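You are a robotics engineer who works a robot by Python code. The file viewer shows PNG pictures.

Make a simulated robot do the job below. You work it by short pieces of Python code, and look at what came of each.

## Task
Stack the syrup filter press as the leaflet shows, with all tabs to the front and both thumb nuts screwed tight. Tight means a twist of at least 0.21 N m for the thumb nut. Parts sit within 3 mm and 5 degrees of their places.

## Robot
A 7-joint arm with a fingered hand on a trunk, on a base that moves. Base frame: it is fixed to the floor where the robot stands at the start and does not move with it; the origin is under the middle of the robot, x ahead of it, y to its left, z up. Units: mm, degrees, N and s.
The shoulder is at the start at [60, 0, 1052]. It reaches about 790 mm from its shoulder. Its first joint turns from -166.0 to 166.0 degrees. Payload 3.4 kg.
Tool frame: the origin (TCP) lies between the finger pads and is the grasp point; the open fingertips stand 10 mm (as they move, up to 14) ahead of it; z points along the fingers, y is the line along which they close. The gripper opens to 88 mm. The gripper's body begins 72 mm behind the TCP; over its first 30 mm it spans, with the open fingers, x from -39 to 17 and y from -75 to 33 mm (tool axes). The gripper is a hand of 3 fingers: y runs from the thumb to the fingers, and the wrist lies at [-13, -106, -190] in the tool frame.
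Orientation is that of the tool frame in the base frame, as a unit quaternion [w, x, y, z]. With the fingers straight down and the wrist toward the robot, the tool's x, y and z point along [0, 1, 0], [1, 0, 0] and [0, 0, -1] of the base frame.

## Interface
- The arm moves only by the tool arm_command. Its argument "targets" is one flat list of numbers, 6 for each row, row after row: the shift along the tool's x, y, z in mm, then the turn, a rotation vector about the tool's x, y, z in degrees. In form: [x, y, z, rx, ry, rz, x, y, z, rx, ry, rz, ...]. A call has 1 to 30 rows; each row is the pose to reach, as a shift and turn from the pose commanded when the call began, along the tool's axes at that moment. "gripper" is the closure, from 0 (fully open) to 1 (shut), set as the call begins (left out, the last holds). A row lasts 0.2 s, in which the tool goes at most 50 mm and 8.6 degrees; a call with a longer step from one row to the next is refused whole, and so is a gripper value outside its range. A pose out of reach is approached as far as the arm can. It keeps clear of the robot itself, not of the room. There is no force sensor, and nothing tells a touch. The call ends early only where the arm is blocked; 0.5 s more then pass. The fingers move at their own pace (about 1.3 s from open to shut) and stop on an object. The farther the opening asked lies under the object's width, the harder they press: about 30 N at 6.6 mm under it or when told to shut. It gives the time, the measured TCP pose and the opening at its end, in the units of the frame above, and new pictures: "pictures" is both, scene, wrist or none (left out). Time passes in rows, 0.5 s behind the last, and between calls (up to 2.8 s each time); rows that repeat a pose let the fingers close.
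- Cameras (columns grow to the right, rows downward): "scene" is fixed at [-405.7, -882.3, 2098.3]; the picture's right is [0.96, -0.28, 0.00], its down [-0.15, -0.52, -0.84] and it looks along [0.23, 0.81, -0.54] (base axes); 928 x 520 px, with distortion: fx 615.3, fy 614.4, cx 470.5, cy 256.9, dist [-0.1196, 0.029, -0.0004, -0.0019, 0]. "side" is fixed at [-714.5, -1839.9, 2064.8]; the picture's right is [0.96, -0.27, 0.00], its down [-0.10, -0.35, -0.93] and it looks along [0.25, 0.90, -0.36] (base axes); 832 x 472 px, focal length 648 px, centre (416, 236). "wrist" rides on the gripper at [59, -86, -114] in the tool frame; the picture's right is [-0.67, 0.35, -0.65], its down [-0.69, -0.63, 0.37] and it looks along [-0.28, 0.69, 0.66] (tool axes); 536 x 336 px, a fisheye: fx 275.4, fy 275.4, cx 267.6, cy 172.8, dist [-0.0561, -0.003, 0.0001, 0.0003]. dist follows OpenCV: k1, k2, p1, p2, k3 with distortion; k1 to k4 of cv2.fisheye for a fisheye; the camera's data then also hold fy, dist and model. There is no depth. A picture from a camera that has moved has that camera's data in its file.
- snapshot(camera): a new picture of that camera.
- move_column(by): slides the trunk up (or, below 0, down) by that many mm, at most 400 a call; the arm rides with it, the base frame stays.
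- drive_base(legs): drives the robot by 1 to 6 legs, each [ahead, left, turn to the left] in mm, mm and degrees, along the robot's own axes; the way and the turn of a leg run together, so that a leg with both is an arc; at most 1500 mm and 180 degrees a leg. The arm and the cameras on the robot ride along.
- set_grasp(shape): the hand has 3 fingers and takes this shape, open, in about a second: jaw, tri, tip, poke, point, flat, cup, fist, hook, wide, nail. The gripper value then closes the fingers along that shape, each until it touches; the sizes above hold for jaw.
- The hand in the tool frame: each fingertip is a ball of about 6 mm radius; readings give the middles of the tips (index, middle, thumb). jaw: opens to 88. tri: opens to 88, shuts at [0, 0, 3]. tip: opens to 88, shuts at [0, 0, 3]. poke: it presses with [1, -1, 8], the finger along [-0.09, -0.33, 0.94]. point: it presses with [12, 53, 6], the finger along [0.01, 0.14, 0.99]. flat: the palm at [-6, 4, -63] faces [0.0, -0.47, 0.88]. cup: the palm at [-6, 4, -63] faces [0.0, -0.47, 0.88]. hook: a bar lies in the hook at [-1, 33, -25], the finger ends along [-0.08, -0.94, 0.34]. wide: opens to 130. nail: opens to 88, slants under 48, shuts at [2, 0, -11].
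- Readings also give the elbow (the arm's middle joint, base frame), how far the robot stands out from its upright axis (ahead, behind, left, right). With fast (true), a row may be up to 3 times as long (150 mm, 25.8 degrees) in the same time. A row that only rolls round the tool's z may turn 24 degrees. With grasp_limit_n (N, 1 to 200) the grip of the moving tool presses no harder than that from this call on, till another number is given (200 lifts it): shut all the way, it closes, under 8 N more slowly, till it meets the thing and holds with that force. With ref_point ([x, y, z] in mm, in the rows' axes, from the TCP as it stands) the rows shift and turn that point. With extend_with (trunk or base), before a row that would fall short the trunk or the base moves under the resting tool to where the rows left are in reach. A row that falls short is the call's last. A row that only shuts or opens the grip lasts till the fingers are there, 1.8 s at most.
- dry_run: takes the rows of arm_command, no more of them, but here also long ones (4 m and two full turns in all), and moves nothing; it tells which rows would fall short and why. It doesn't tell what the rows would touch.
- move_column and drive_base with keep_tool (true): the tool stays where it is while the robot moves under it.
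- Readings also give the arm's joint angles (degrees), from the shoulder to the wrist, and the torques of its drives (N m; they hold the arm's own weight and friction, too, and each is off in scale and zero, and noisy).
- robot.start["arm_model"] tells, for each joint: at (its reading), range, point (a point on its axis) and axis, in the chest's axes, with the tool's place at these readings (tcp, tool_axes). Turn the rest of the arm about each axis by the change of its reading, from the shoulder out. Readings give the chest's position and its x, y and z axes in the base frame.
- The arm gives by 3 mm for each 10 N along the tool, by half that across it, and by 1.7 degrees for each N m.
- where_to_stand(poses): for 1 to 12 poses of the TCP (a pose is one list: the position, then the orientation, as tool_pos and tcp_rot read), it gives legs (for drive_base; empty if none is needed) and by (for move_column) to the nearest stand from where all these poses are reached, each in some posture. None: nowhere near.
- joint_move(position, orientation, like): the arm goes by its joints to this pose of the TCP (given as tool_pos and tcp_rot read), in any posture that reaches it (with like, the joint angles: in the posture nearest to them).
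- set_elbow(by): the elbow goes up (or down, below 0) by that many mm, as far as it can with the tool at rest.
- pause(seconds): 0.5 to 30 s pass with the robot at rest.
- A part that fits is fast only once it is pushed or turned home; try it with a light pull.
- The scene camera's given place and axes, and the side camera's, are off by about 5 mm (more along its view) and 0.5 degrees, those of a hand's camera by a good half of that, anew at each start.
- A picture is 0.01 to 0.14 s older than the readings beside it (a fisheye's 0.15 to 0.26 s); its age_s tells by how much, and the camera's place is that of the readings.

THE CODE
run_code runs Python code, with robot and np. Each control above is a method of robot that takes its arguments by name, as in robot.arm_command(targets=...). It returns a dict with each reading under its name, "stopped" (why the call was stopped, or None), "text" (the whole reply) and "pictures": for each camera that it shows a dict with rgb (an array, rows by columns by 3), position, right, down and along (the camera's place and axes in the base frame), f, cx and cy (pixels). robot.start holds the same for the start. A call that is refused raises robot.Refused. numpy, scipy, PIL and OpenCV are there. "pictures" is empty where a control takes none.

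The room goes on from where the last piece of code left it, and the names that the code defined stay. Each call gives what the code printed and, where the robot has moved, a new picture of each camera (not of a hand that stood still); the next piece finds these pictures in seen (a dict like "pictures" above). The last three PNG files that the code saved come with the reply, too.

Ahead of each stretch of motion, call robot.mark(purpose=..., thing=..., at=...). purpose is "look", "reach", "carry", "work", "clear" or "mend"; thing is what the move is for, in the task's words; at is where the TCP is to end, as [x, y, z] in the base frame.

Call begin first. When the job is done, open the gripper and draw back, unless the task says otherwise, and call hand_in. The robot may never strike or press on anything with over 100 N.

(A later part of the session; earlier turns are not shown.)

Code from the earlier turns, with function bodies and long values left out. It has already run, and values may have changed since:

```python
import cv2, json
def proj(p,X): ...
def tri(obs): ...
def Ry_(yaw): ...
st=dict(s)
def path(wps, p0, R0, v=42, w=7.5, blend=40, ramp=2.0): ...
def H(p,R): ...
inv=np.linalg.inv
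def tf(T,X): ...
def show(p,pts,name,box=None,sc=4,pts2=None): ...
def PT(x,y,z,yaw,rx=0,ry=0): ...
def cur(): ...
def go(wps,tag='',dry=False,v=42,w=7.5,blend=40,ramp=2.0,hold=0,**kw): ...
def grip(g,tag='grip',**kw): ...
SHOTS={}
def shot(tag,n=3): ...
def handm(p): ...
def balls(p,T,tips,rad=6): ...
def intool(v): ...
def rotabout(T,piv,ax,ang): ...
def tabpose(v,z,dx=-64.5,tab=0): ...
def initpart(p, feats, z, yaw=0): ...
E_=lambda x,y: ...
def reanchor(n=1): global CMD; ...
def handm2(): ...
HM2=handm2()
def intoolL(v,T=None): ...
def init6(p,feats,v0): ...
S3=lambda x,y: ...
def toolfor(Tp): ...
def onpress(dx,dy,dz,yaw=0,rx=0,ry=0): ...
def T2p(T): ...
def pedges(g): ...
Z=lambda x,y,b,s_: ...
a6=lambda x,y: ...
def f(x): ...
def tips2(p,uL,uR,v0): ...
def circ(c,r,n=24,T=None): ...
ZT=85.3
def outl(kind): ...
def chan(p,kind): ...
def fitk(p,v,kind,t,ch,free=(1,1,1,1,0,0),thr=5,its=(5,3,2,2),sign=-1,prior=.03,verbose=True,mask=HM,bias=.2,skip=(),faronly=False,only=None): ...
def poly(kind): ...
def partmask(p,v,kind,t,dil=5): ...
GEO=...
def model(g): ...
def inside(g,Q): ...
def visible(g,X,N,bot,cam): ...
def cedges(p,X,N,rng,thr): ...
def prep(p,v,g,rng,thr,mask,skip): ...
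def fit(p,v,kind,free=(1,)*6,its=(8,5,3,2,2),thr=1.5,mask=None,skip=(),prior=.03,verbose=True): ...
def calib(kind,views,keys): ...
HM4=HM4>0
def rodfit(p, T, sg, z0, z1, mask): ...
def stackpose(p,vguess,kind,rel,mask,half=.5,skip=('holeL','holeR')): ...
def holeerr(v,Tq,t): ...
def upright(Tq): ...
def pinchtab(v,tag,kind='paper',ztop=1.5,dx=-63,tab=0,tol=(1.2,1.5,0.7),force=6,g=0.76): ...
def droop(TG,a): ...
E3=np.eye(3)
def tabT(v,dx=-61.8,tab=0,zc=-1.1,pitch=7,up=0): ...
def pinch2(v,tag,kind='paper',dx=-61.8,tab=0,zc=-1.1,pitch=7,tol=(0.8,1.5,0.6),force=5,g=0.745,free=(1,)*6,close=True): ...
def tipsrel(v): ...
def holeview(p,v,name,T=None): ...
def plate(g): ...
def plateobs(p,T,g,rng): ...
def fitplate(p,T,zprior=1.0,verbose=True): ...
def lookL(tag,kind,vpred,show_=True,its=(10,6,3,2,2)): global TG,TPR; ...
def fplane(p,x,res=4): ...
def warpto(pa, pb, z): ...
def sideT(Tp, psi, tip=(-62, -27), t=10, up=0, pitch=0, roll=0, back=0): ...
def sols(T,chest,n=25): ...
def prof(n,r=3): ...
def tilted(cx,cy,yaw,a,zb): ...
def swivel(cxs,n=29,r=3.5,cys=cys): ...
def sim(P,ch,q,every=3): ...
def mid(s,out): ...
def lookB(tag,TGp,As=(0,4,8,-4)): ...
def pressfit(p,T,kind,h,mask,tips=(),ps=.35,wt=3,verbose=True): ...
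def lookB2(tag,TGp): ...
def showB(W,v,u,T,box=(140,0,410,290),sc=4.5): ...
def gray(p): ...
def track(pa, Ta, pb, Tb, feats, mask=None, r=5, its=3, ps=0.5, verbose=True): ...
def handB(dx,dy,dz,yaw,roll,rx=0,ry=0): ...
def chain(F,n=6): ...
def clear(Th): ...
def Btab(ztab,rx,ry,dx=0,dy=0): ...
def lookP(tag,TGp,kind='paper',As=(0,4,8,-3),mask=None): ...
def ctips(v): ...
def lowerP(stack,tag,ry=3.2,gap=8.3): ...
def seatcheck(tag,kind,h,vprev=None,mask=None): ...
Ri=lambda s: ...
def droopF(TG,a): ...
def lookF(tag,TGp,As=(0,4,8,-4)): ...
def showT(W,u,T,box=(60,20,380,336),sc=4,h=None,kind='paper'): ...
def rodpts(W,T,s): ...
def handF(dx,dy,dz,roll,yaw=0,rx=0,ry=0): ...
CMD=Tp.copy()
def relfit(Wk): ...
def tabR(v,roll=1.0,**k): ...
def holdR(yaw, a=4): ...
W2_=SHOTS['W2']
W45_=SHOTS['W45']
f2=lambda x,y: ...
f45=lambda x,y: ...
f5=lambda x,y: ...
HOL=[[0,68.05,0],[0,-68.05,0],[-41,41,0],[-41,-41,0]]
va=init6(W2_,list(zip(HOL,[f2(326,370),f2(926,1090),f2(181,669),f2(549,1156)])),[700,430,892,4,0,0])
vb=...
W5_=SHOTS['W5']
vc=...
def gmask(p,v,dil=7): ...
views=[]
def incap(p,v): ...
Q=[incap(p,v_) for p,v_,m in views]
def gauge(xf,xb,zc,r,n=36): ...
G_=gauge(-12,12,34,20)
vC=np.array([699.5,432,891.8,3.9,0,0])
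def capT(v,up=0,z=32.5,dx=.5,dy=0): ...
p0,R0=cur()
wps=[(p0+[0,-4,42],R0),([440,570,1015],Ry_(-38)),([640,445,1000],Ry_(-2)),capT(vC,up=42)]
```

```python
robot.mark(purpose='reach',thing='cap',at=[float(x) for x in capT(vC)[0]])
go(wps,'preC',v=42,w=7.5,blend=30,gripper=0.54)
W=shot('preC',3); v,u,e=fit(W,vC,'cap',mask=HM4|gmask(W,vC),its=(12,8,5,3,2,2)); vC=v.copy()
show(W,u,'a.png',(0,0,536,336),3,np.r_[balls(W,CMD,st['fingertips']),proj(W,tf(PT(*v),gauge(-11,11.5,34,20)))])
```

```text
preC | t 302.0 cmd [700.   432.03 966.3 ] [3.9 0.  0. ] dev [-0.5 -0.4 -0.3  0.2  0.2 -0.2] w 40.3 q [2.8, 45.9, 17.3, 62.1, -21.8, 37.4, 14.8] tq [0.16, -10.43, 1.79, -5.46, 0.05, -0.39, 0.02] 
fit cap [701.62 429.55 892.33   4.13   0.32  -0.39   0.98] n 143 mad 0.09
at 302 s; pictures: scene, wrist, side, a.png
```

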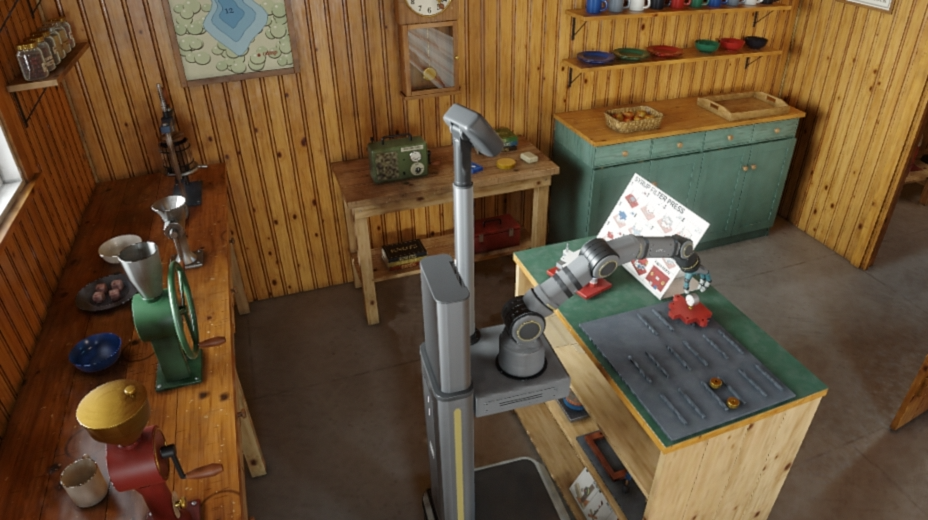

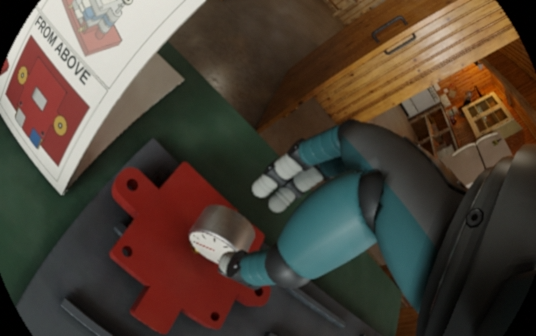

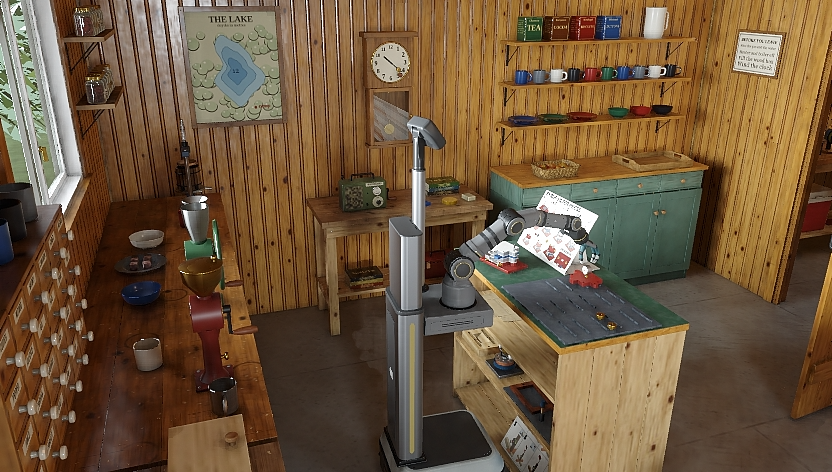

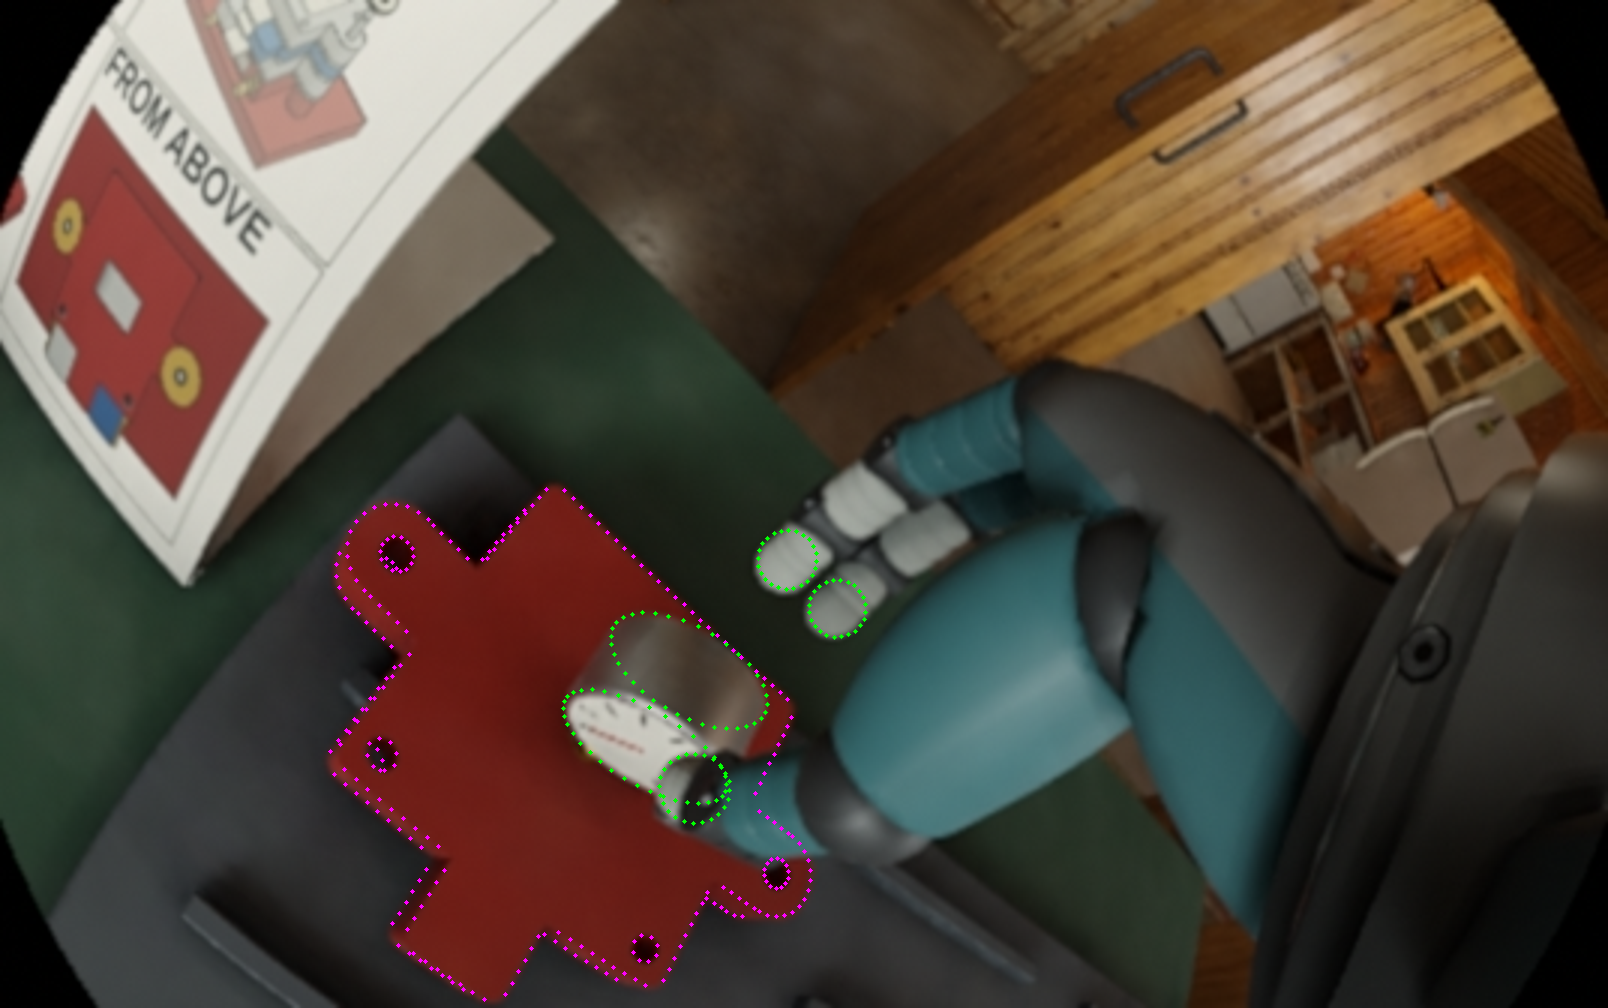

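```python
go([capT(vC,up=24,z=34.5),capT(vC,z=34.5)],'atC',v=13,ramp=1.5,blend=8)
W=shot('atC',2); v,u,e=fit(W,vC,'cap',mask=HM4|gmask(W,vC),its=(8,5,3,2,2)); vC=v.copy(); tipsrel(v)
d=tf(inv(PT(*v)),CMD[:3,3])[0]; print(d)
if abs(d[0]-.5)<2.5 and abs(d[1])<2.5:
    grip(0.88,'gripC',grasp_limit_n=24)
    W=shot('gripC',2); v,u,e=fit(W,vC,'cap',mask=HM4|gmask(W,vC),its=(8,5,3,2,2)); vC=v.copy(); tipsrel(v)
show(W,u,'a.png',(0,0,536,336),3,np.r_[balls(W,CMD,st['fingertips']),proj(W,tf(PT(*v),gauge(-11,11.5,34,20)))])
```

```text
atC | t 303.4 cmd [702.12 429.59 926.83] [4.13 0.   0.  ] dev [-0.6  0.5 -0.2  0.1 -0.1  0.1] w 40.3 q [2.5, 49.2, 16.0, 64.0, -22.5, 32.1, 15.2] tq [-0.28, -10.31, 1.32, -5.49, -0.04, -0.42, 0.04] 
fit cap [699.58 429.01 891.82   3.82   0.12  -0.12   0.94] n 149 mad 0.11
tips in part [[28.7, 5.8, 32.0], [28.8, -9.6, 32.2], [-24.8, 0.2, 32.3]]
[ 2.65  0.48 35.  ]
gripC | t 305.5 cmd [702.12 429.59 926.83] [4.13 0.   0.  ] dev [-1.   0.5 -0.6  0.1  0.1  0.1] w 18.1 q [2.5, 49.0, 16.0, 64.3, -22.5, 32.0, 15.3] tq [-0.03, -12.49, 1.88, -6.34, -0.01, -0.52, 0.06] 
[[4.6, 14.2, 3.2], [-9.5, 14.8, 2.7], [-0.6, -15.1, 2.0]]
fit cap [701.52 429.15 893.94   4.23   0.16  -0.09   1.  ] n 155 mad 0.13
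tips in part [[14.9, 5.0, 29.6], [15.5, -9.1, 30.2], [-14.4, -0.1, 30.9]]
at 305 s; pictures: scene, wrist, side, a.png
```

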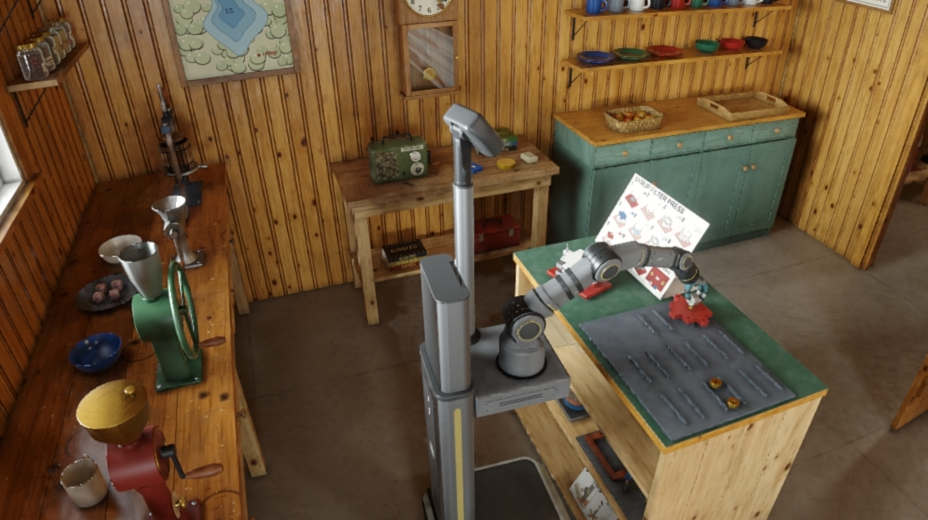

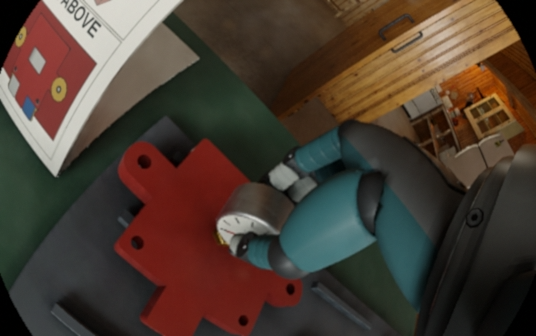

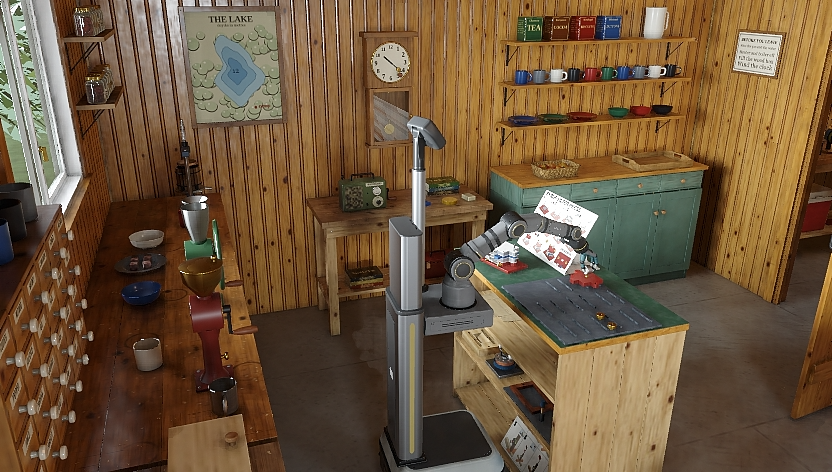

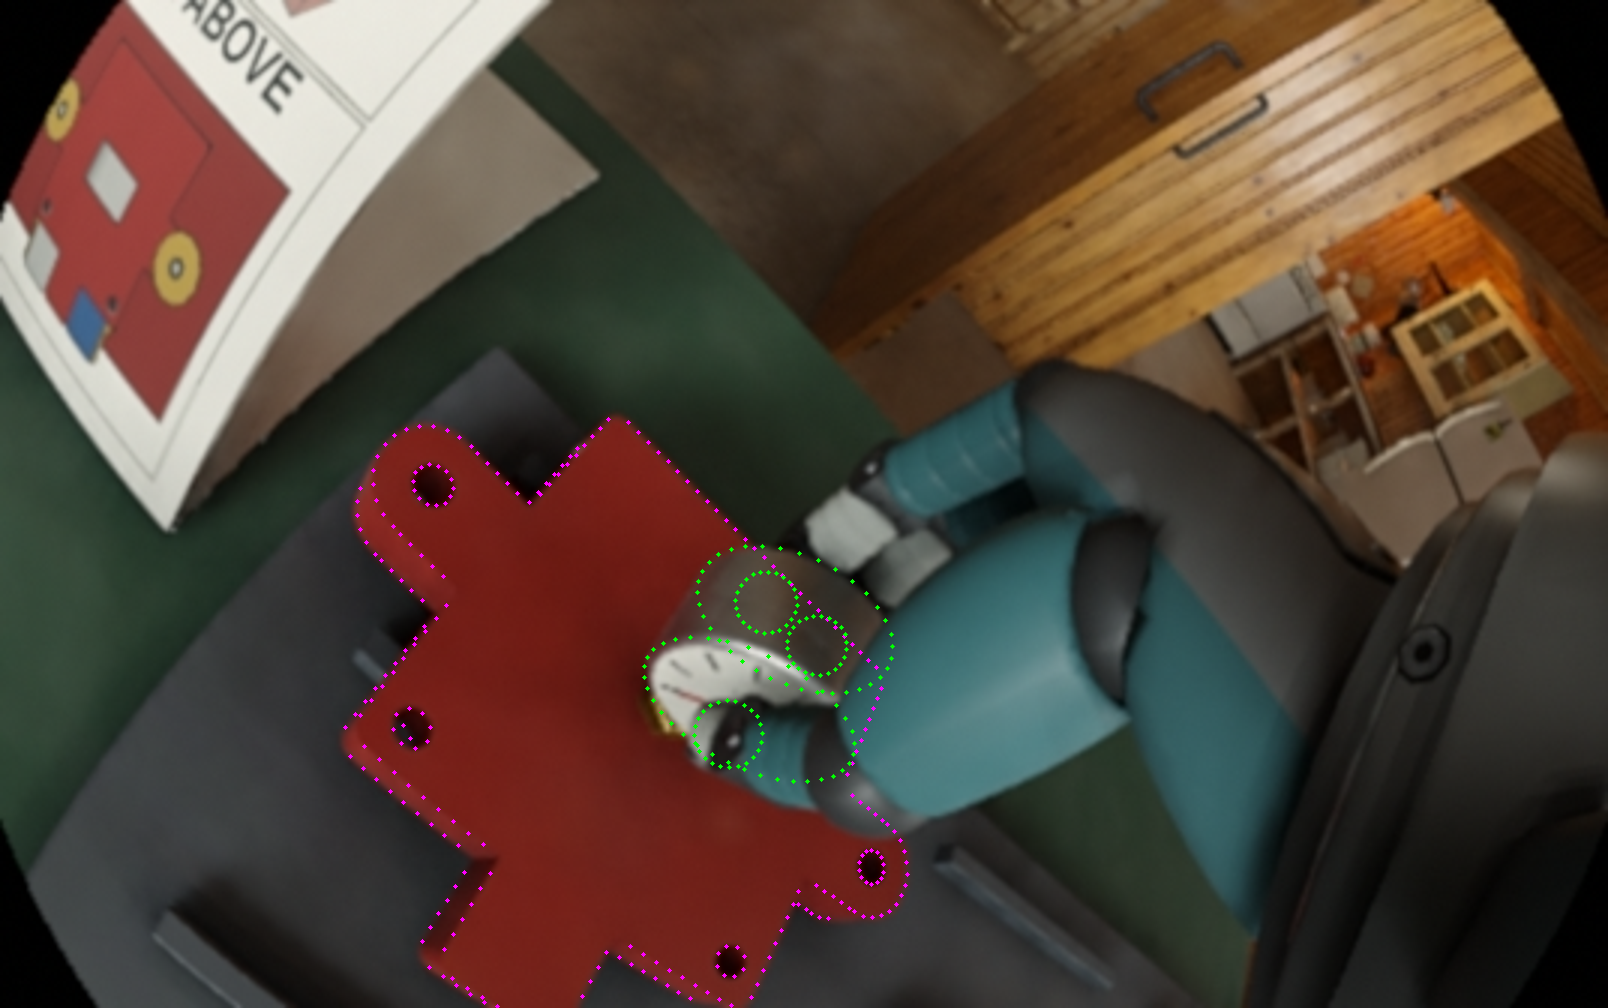

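```python
TG=inv(CMD)@PT(*vC); TGC=TG.copy()
def lookC(tag,n=2):
    W=shot(tag,n); v0=T2p(CMD@TG); v,u,e=fit(W,v0,'cap',mask=HM4|gmask(W,v0),its=(10,6,3,2,2)); print('change in hand',T2p(inv(TGC)@inv(CMD)@PT(*v))); tipsrel(v); return W,v,u
robot.mark(purpose='carry',thing='cap',at=[float(x) for x in toolfor(onpress(0,0,70))[0]])
p0,R0=cur()
go([(p0+[0,0,16],R0),(p0+[-14,-2,32],R0)],'liftC',v=11,ramp=1.5,blend=8)
W,v,u=lookC('liftC'); TG=inv(CMD)@PT(*v)
show(W,u,'a.png',(0,0,536,336),3)
```

```text
liftC | t 306.8 cmd [688.12 427.59 958.83] [4.13 0.   0.  ] dev [-1.2 -2.4 -0.5  0.1 -0.1  0.1] w 17.4 q [4.2, 42.8, 17.1, 68.6, -21.2, 33.8, 14.4] tq [0.18, -13.22, 2.48, -7.69, 0.09, -0.77, 0.02] 
fit cap [687.39 427.29 925.53   4.44   0.36  -0.24   0.96] n 166 mad 0.12
change in hand [-0.12  0.15 -0.41  0.21  0.2  -0.15]
tips in part [[15.1, 4.9, 30.0], [15.4, -8.2, 31.2], [-14.2, -0.1, 31.4]]
at 307 s; pictures: scene, wrist, side, a.png
```

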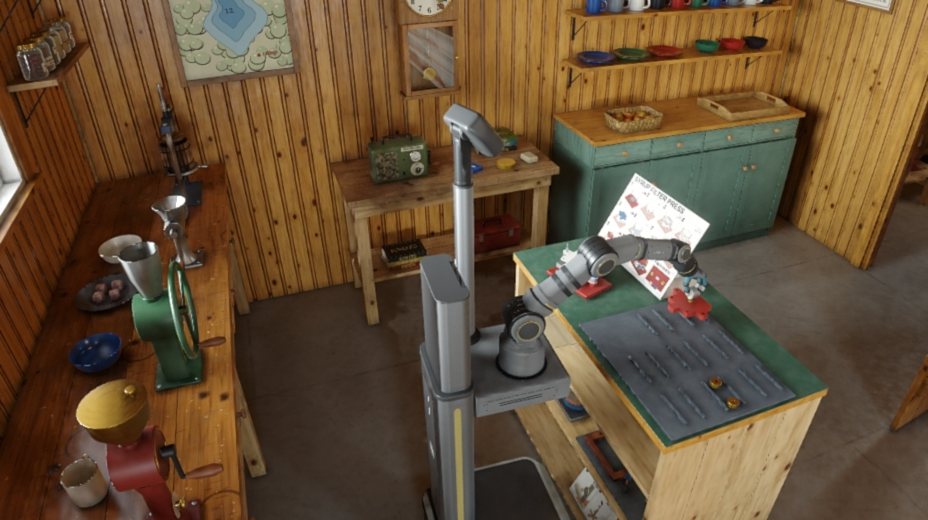

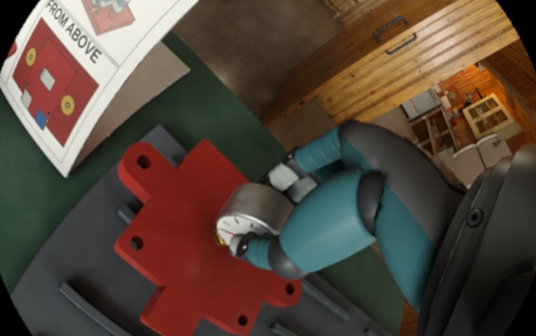

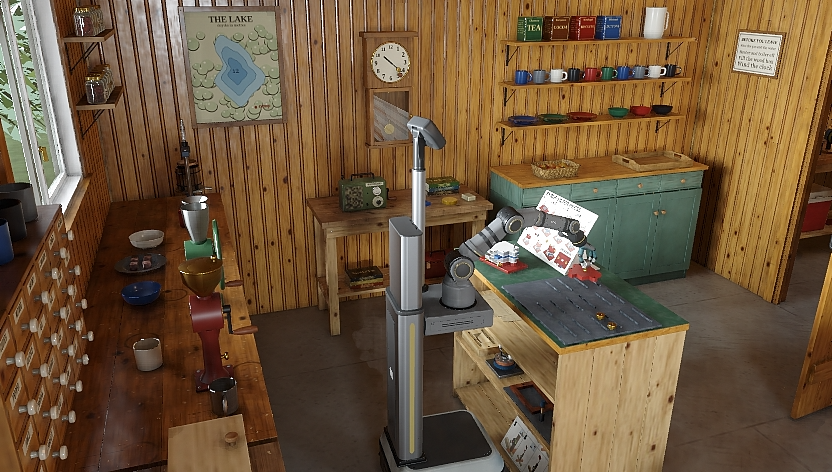

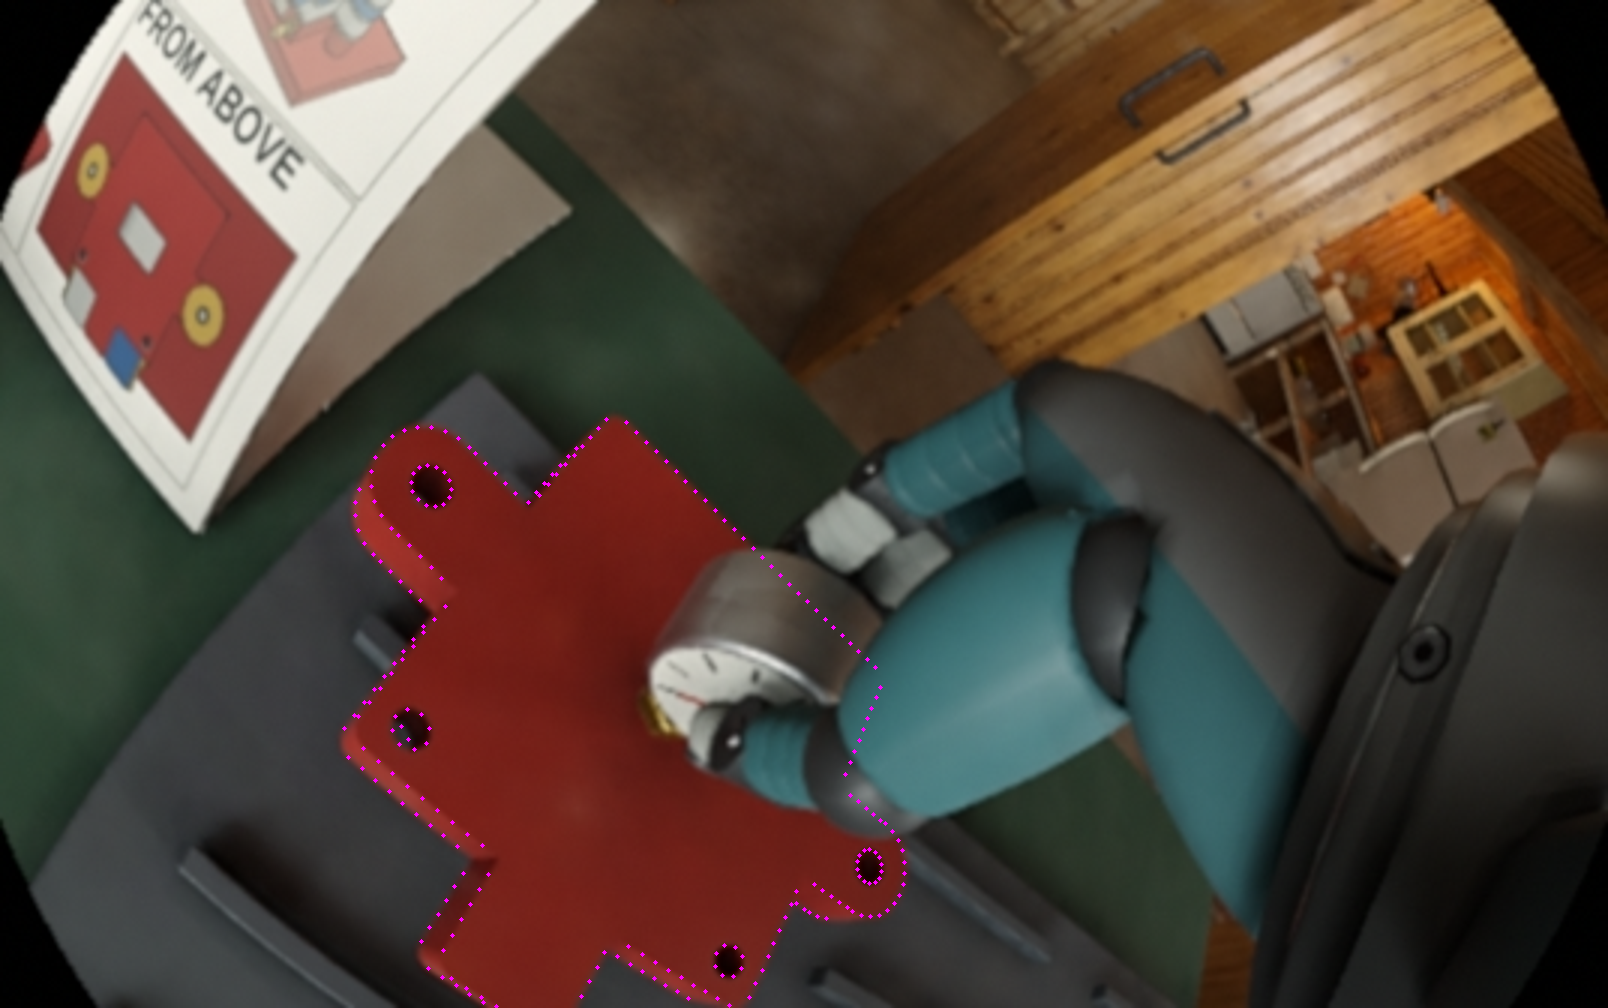

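```python
TPR=PT(436.2,722.8,894.8,20.05)
wps=[([565,440,1005],Ry_(7)),([480,560,1062],Ry_(15)),toolfor(onpress(0,0,ZT+16+38))]
p0,R0=cur()
q=sim(path(wps,p0,R0,30,6,60,2.5),np.array(st['chest position']),np.array(st['joint angles']),3)
go(wps,'toPress',v=30,w=6,blend=60,ramp=2.5)
W,v,u=lookC('capPress',3); TG=inv(CMD)@PT(*v)
Tq=fitplate(W,TPR); holeerr(v,Tq,16)
showT(W,u,Tq,(60,90,340,336),5,h=54)
```

```text
0 [  4.  41.  17.  72. -22.  33.  15.] 0.0 [ 280.  345. 1230.]
3 [  7.  23.  19.  93. -19.  28.  16.] 0.0 [ 218.  344. 1280.]
6 [  6.   9.  23. 106. -15.  29.  16.] 0.0 [ 158.  354. 1306.]
9 [  1.   2.  27. 108. -15.  35.  23.] 0.0 [ 126.  363. 1313.]
12 [ -7.   5.  32. 103. -25.  41.  37.] 0.0 [ 134.  373. 1311.]
15 [-20.  15.  34.  91. -37.  49.  50.] 0.0 [ 169.  399. 1297.]
17 [-24.  19.  35.  86. -41.  52.  53.] 0.0 [ 180.  412. 1290.]
toPress | t 311.0 cmd [ 436.89  723.52 1067.39] [19.74  0.24 -0.36] dev [-1.2 -1.5  0.  -0.2 -0.1  0. ] w 17.3 q [-22.4, 19.3, 36.4, 86.8, -41.2, 52.0, 52.9] tq [-0.24, -9.18, 2.15, -7.91, -0.58, -0.6, 0.07] 
fit cap [ 436.3   722.95 1033.75   19.89    0.15   -0.51    0.84] n 160 mad 0.14
change in hand [ 0.02  0.26 -0.75  0.04  0.35 -0.66]
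tips in part [[14.2, 4.3, 29.8], [15.6, -8.2, 31.4], [-14.1, -0.2, 31.8]]
plate [435.71 724.02 894.72  20.09] n 35 mad 0.03
hole-tip [[ 0.58 -1.16 37.91]
 [ 0.09 -1.16 37.56]] rel [  0.19  -1.2  139.03  -0.21   0.15  -0.51]
at 311 s; pictures: scene, wrist, side, a.png
```

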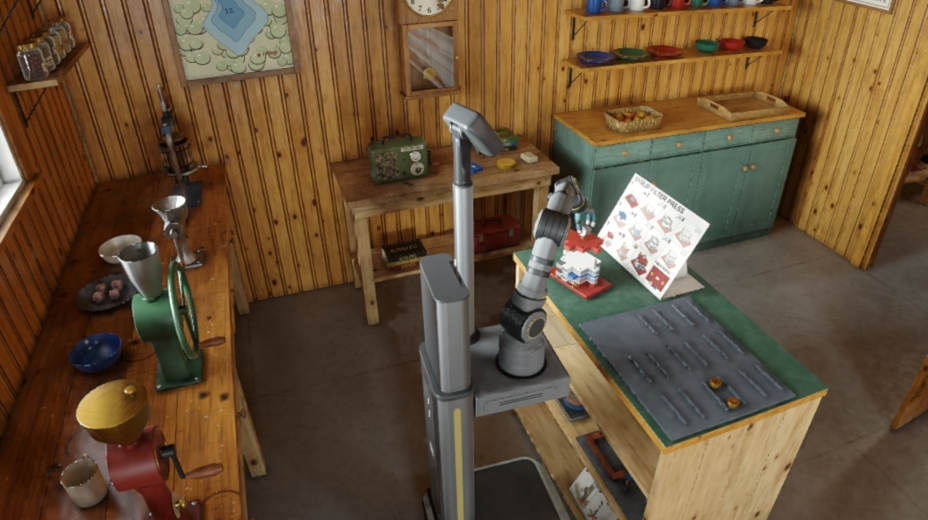

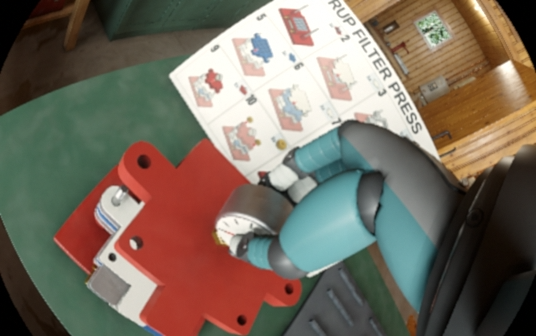

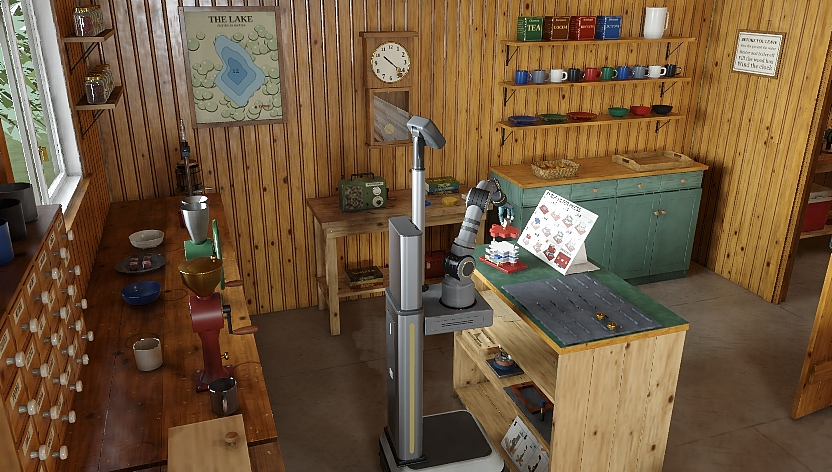

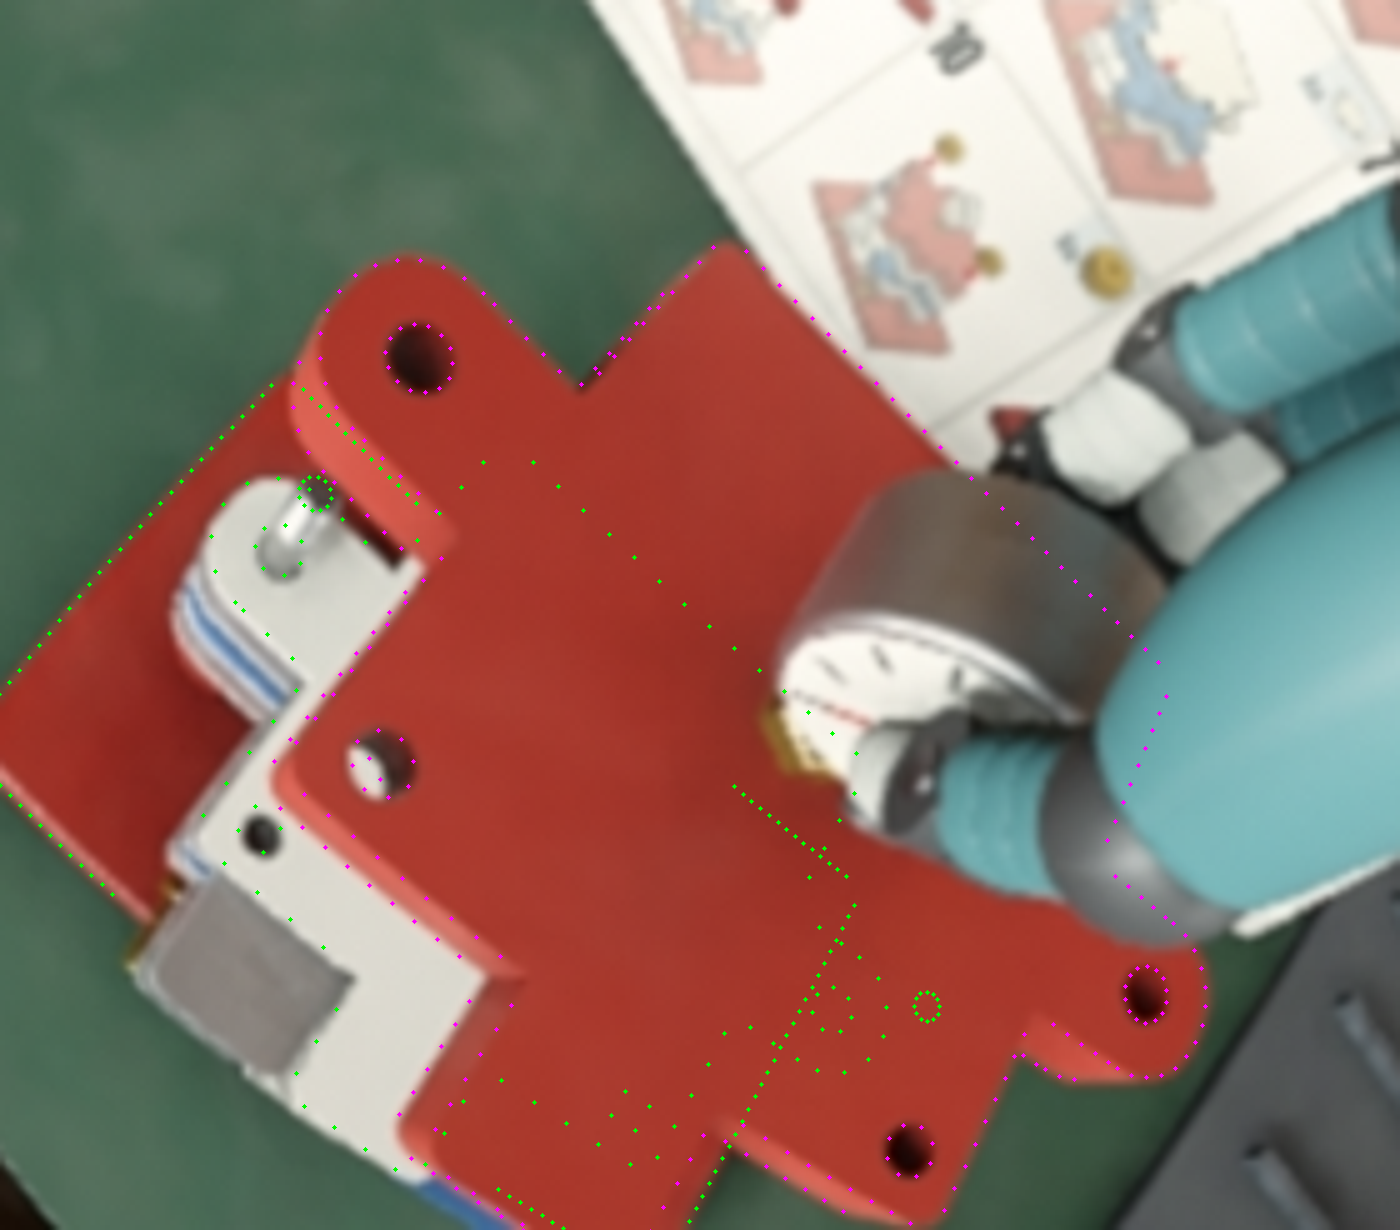

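```python
pm=HM4|partmask(W,v,'cap',16,7)|gmask(W,v)
Tz=pressfit(W,Tq,'ptop',54,pm); holeerr(v,Tz,16)
pts2=np.concatenate([proj(W,circ([0,68.05,z],r_,16,Tz)) for z,r_ in((ZT,2.75),(ZT-1.2,4),(54,4.65))])
Wb=dict(W); Wb['rgb']=np.clip((W['rgb'].astype(float)/255)**.7*270,0,255).astype(np.uint8)
show(Wb,None,'a.png',(98,172,146,220),20,pts2)
Wcp=W; Tcp=Tz.copy()
```

```text
press [434.51 723.7  894.22  20.21  -0.09   0.09   0.32   0.    -0.38] n 48 34 mad 0.11 []
hole-tip [[ 1.76 -1.47 38.51]
 [ 0.99 -1.47 37.95]] rel [  1.21  -1.54 139.53  -0.33   0.24  -0.6 ]
at 311 s; pictures: a.png
```

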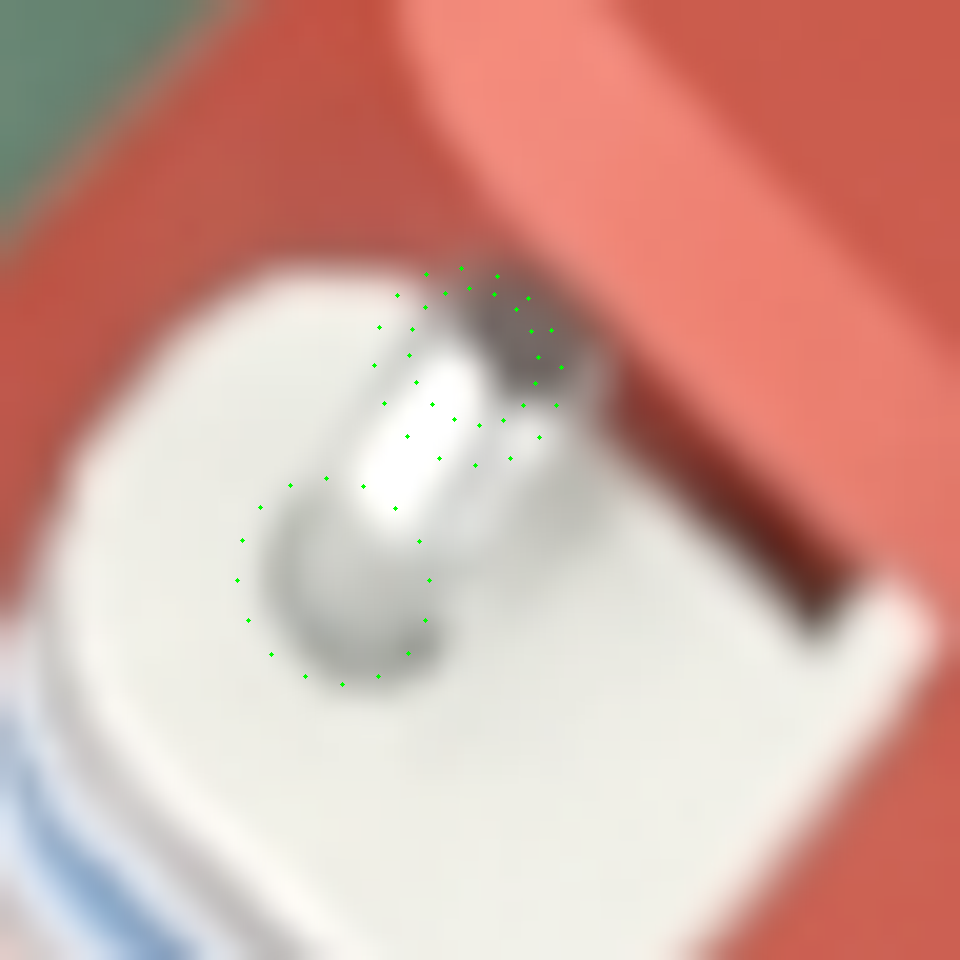

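```python
TPR=Tq@H([.25,-.35,0],E3); Tcp=TPR.copy()
go([toolfor(onpress(0,0,ZT+16+6))],'alignC',v=10,w=1.5,ramp=1.8)
W,v,u=lookC('alignC',3); TG=inv(CMD)@PT(*v)
Tq=fitplate(W,TPR); holeerr(v,Tq,16)
pm=HM4|partmask(W,v,'cap',16,5)|gmask(W,v)
feats=[([-42,41,54],[0,0,1]),([-1,68,54],[0,0,1]),([-9,78,54],[0,0,1]),([-51,50,54],[0,0,1]),([-51,14,54],[0,0,1]),([-76,42,50.5],[0,0,1]),([-76,14,52],[0,0,1]),([-63,100,-21.6],[0,0,1]),([-77,-13,54],[0,0,1]),([-76,44,-10],[0,0,1])]
Tt=track(Wcp,Tcp,W,Tq,feats,mask=pm); holeerr(v,Tt,16)
showT(W,u,Tt,(40,90,340,336),5,h=54)
```

```text
alignC | t 312.5 cmd [ 436.9   724.54 1035.65] [19.95  0.75 -0.51] dev [-1.1  0.5 -0.7 -0.1  0.2 -0.3] w 17.4 q [-23.8, 21.4, 34.9, 89.7, -43.9, 48.7, 56.5] tq [-0.21, -8.83, 1.98, -7.95, -0.69, -0.52, 0.11] 
fit cap [ 436.27  723.32 1002.03   20.15   -0.68   -0.33    0.83] n 162 mad 0.13
change in hand [ 0.06 -0.24 -0.75  0.1  -0.33 -0.99]
tips in part [[14.3, 6.1, 30.3], [15.0, -9.5, 31.1], [-13.9, -0.0, 31.9]]
plate [437.32 722.55 894.65  20.23] n 36 mad 0.03
hole-tip [[-0.54  0.89  5.27]
 [-0.72  0.9   6.89]] rel [ -0.72   1.08 107.38  -0.08  -0.68  -0.33]
track [437.03 722.1  894.36  20.17  -0.47  -0.22] 7 res [0.1, -0.2, 0.5, -0.0, -0.2, -0.4, 0.1, 0.4, -0.1, 0.1, 0.0, 0.1, -0.1, -0.1]
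hole-tip [[0.17 0.47 6.12]
 [0.13 0.47 6.63]] rel [  0.12   0.53 107.67  -0.02  -0.21  -0.1 ]
at 313 s; pictures: scene, wrist, side, a.png
```

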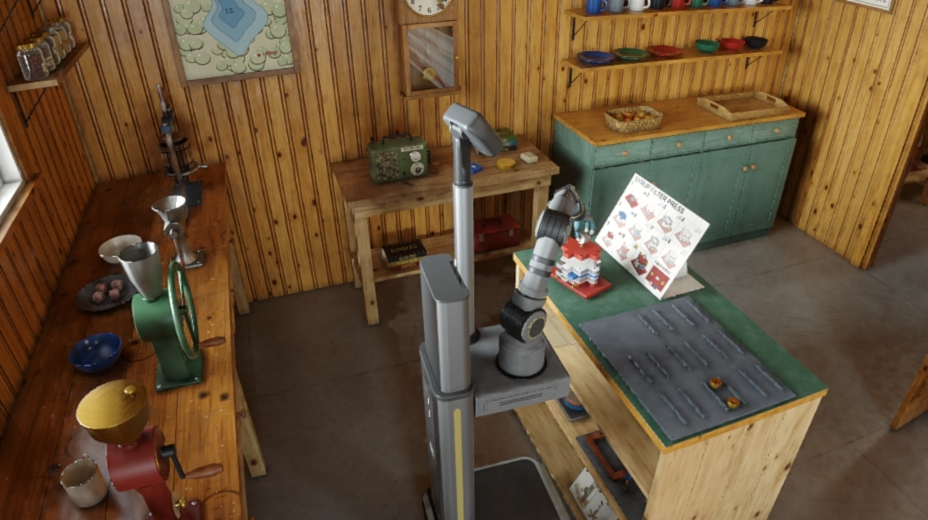

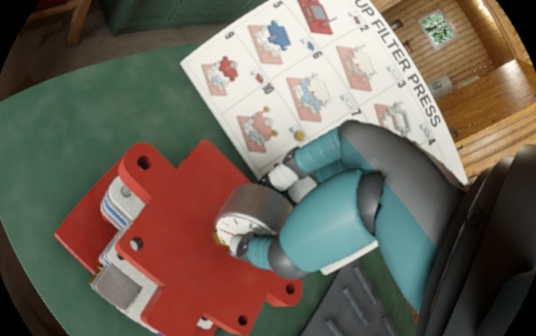

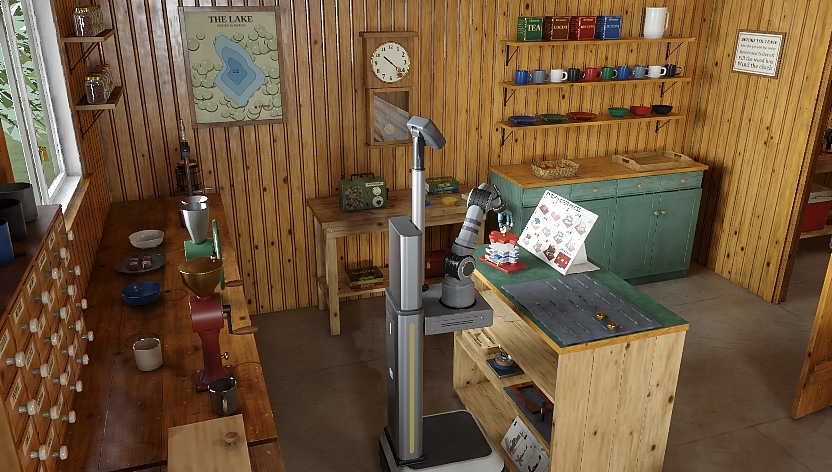

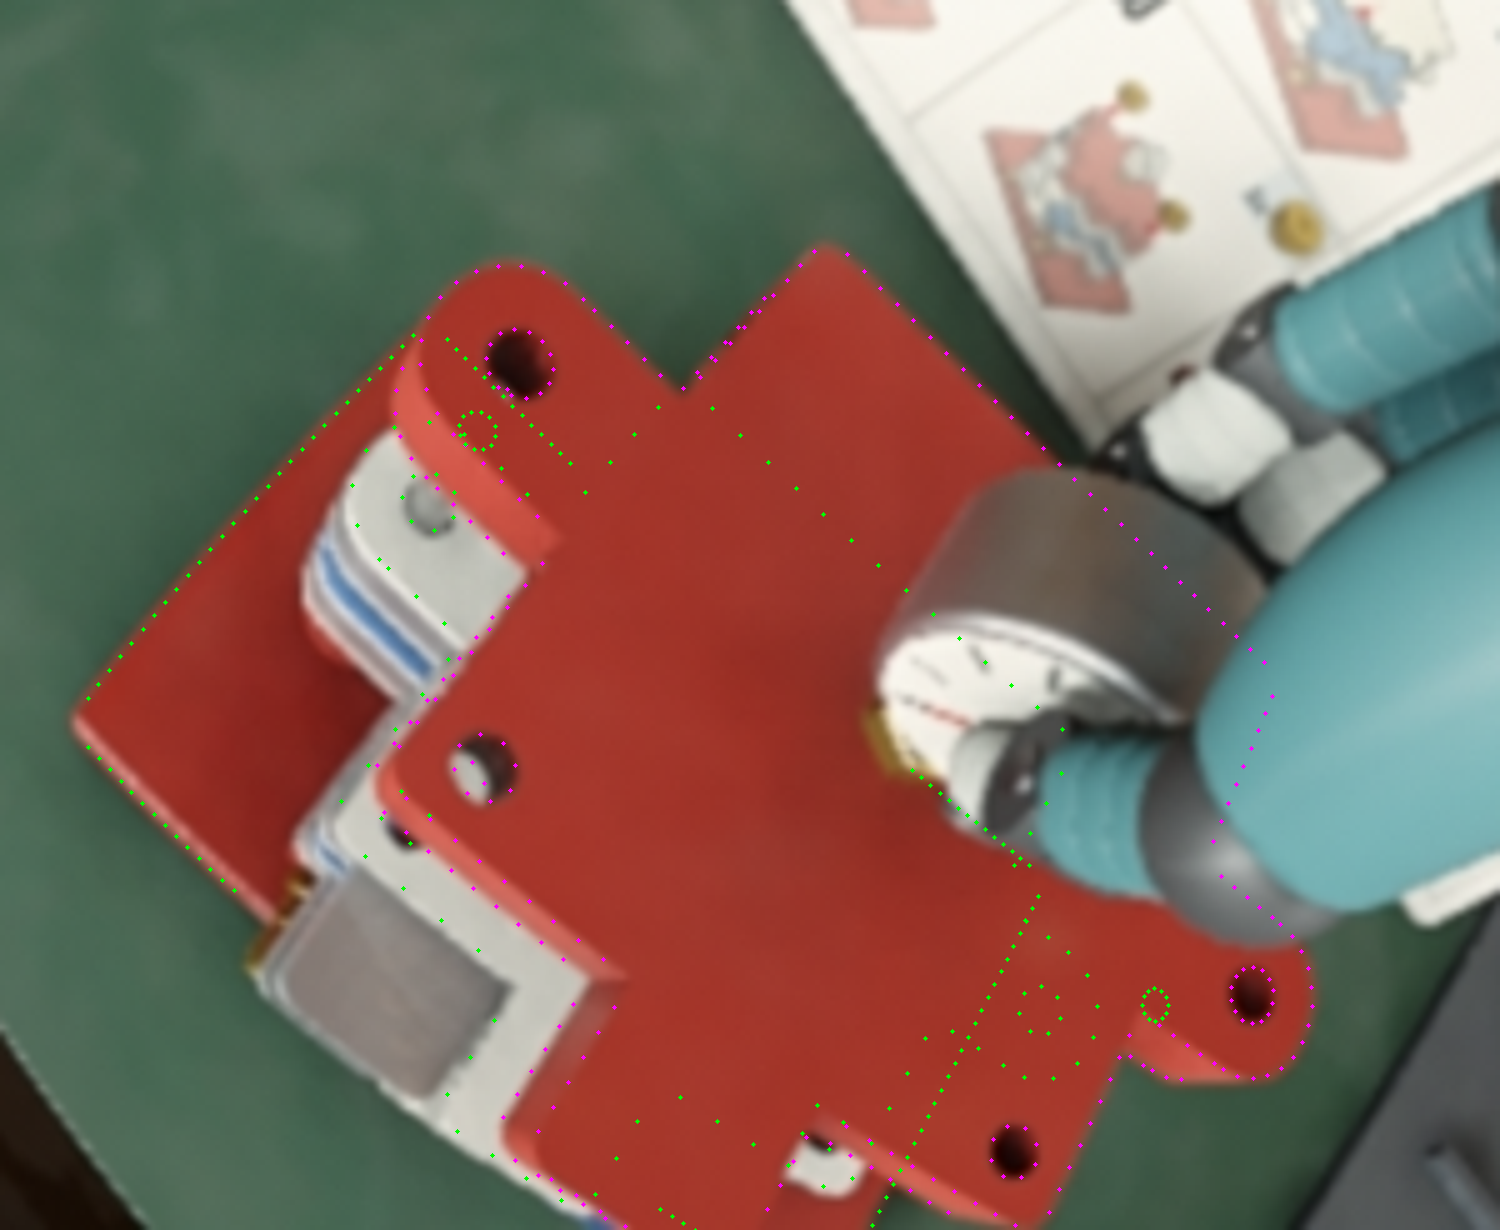

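```python
p0,R0=cur(); dlt=TPR[:3,:3]@[.1,-.6,0]
go([(p0+dlt+[0,0,-3],R0),(p0+dlt+[0,0,-15],R0)],'insertC',v=3.5,ramp=1,blend=1)
W,v,u=lookC('insertC',2)
Tq=fitplate(W,TPR); holeerr(v,Tq,16)
showT(W,u,Tq,(40,90,340,336),5,h=54)
```

```text
insertC | t 314.3 cmd [ 437.2   724.01 1020.65] [19.95  0.75 -0.51] dev [-0.1  0.6  2.3 -0.1  0.2 -0.3] w 13.6 q [-24.1, 21.9, 34.0, 91.6, -45.2, 46.6, 58.2] tq [-0.09, -9.45, 2.22, -7.73, -0.59, -0.42, 0.03] 
fit cap [435.8  722.03 985.27  20.05  -1.69   0.03   0.89] n 159 mad 0.13
change in hand [-0.9  -0.68 -2.52 -0.01 -1.33 -0.63]
tips in part [[14.0, 5.9, 32.3], [13.8, -8.5, 32.8], [-12.8, 0.2, 32.7]]
plate [432.64 721.54 894.72  20.25] n 35 mad 0.03
hole-tip [[  3.36  -1.13 -12.75]
 [  2.89  -1.07  -8.74]] rel [ 3.14 -0.63 90.55 -0.2  -1.69  0.03]
at 314 s; pictures: scene, wrist, side, a.png
```

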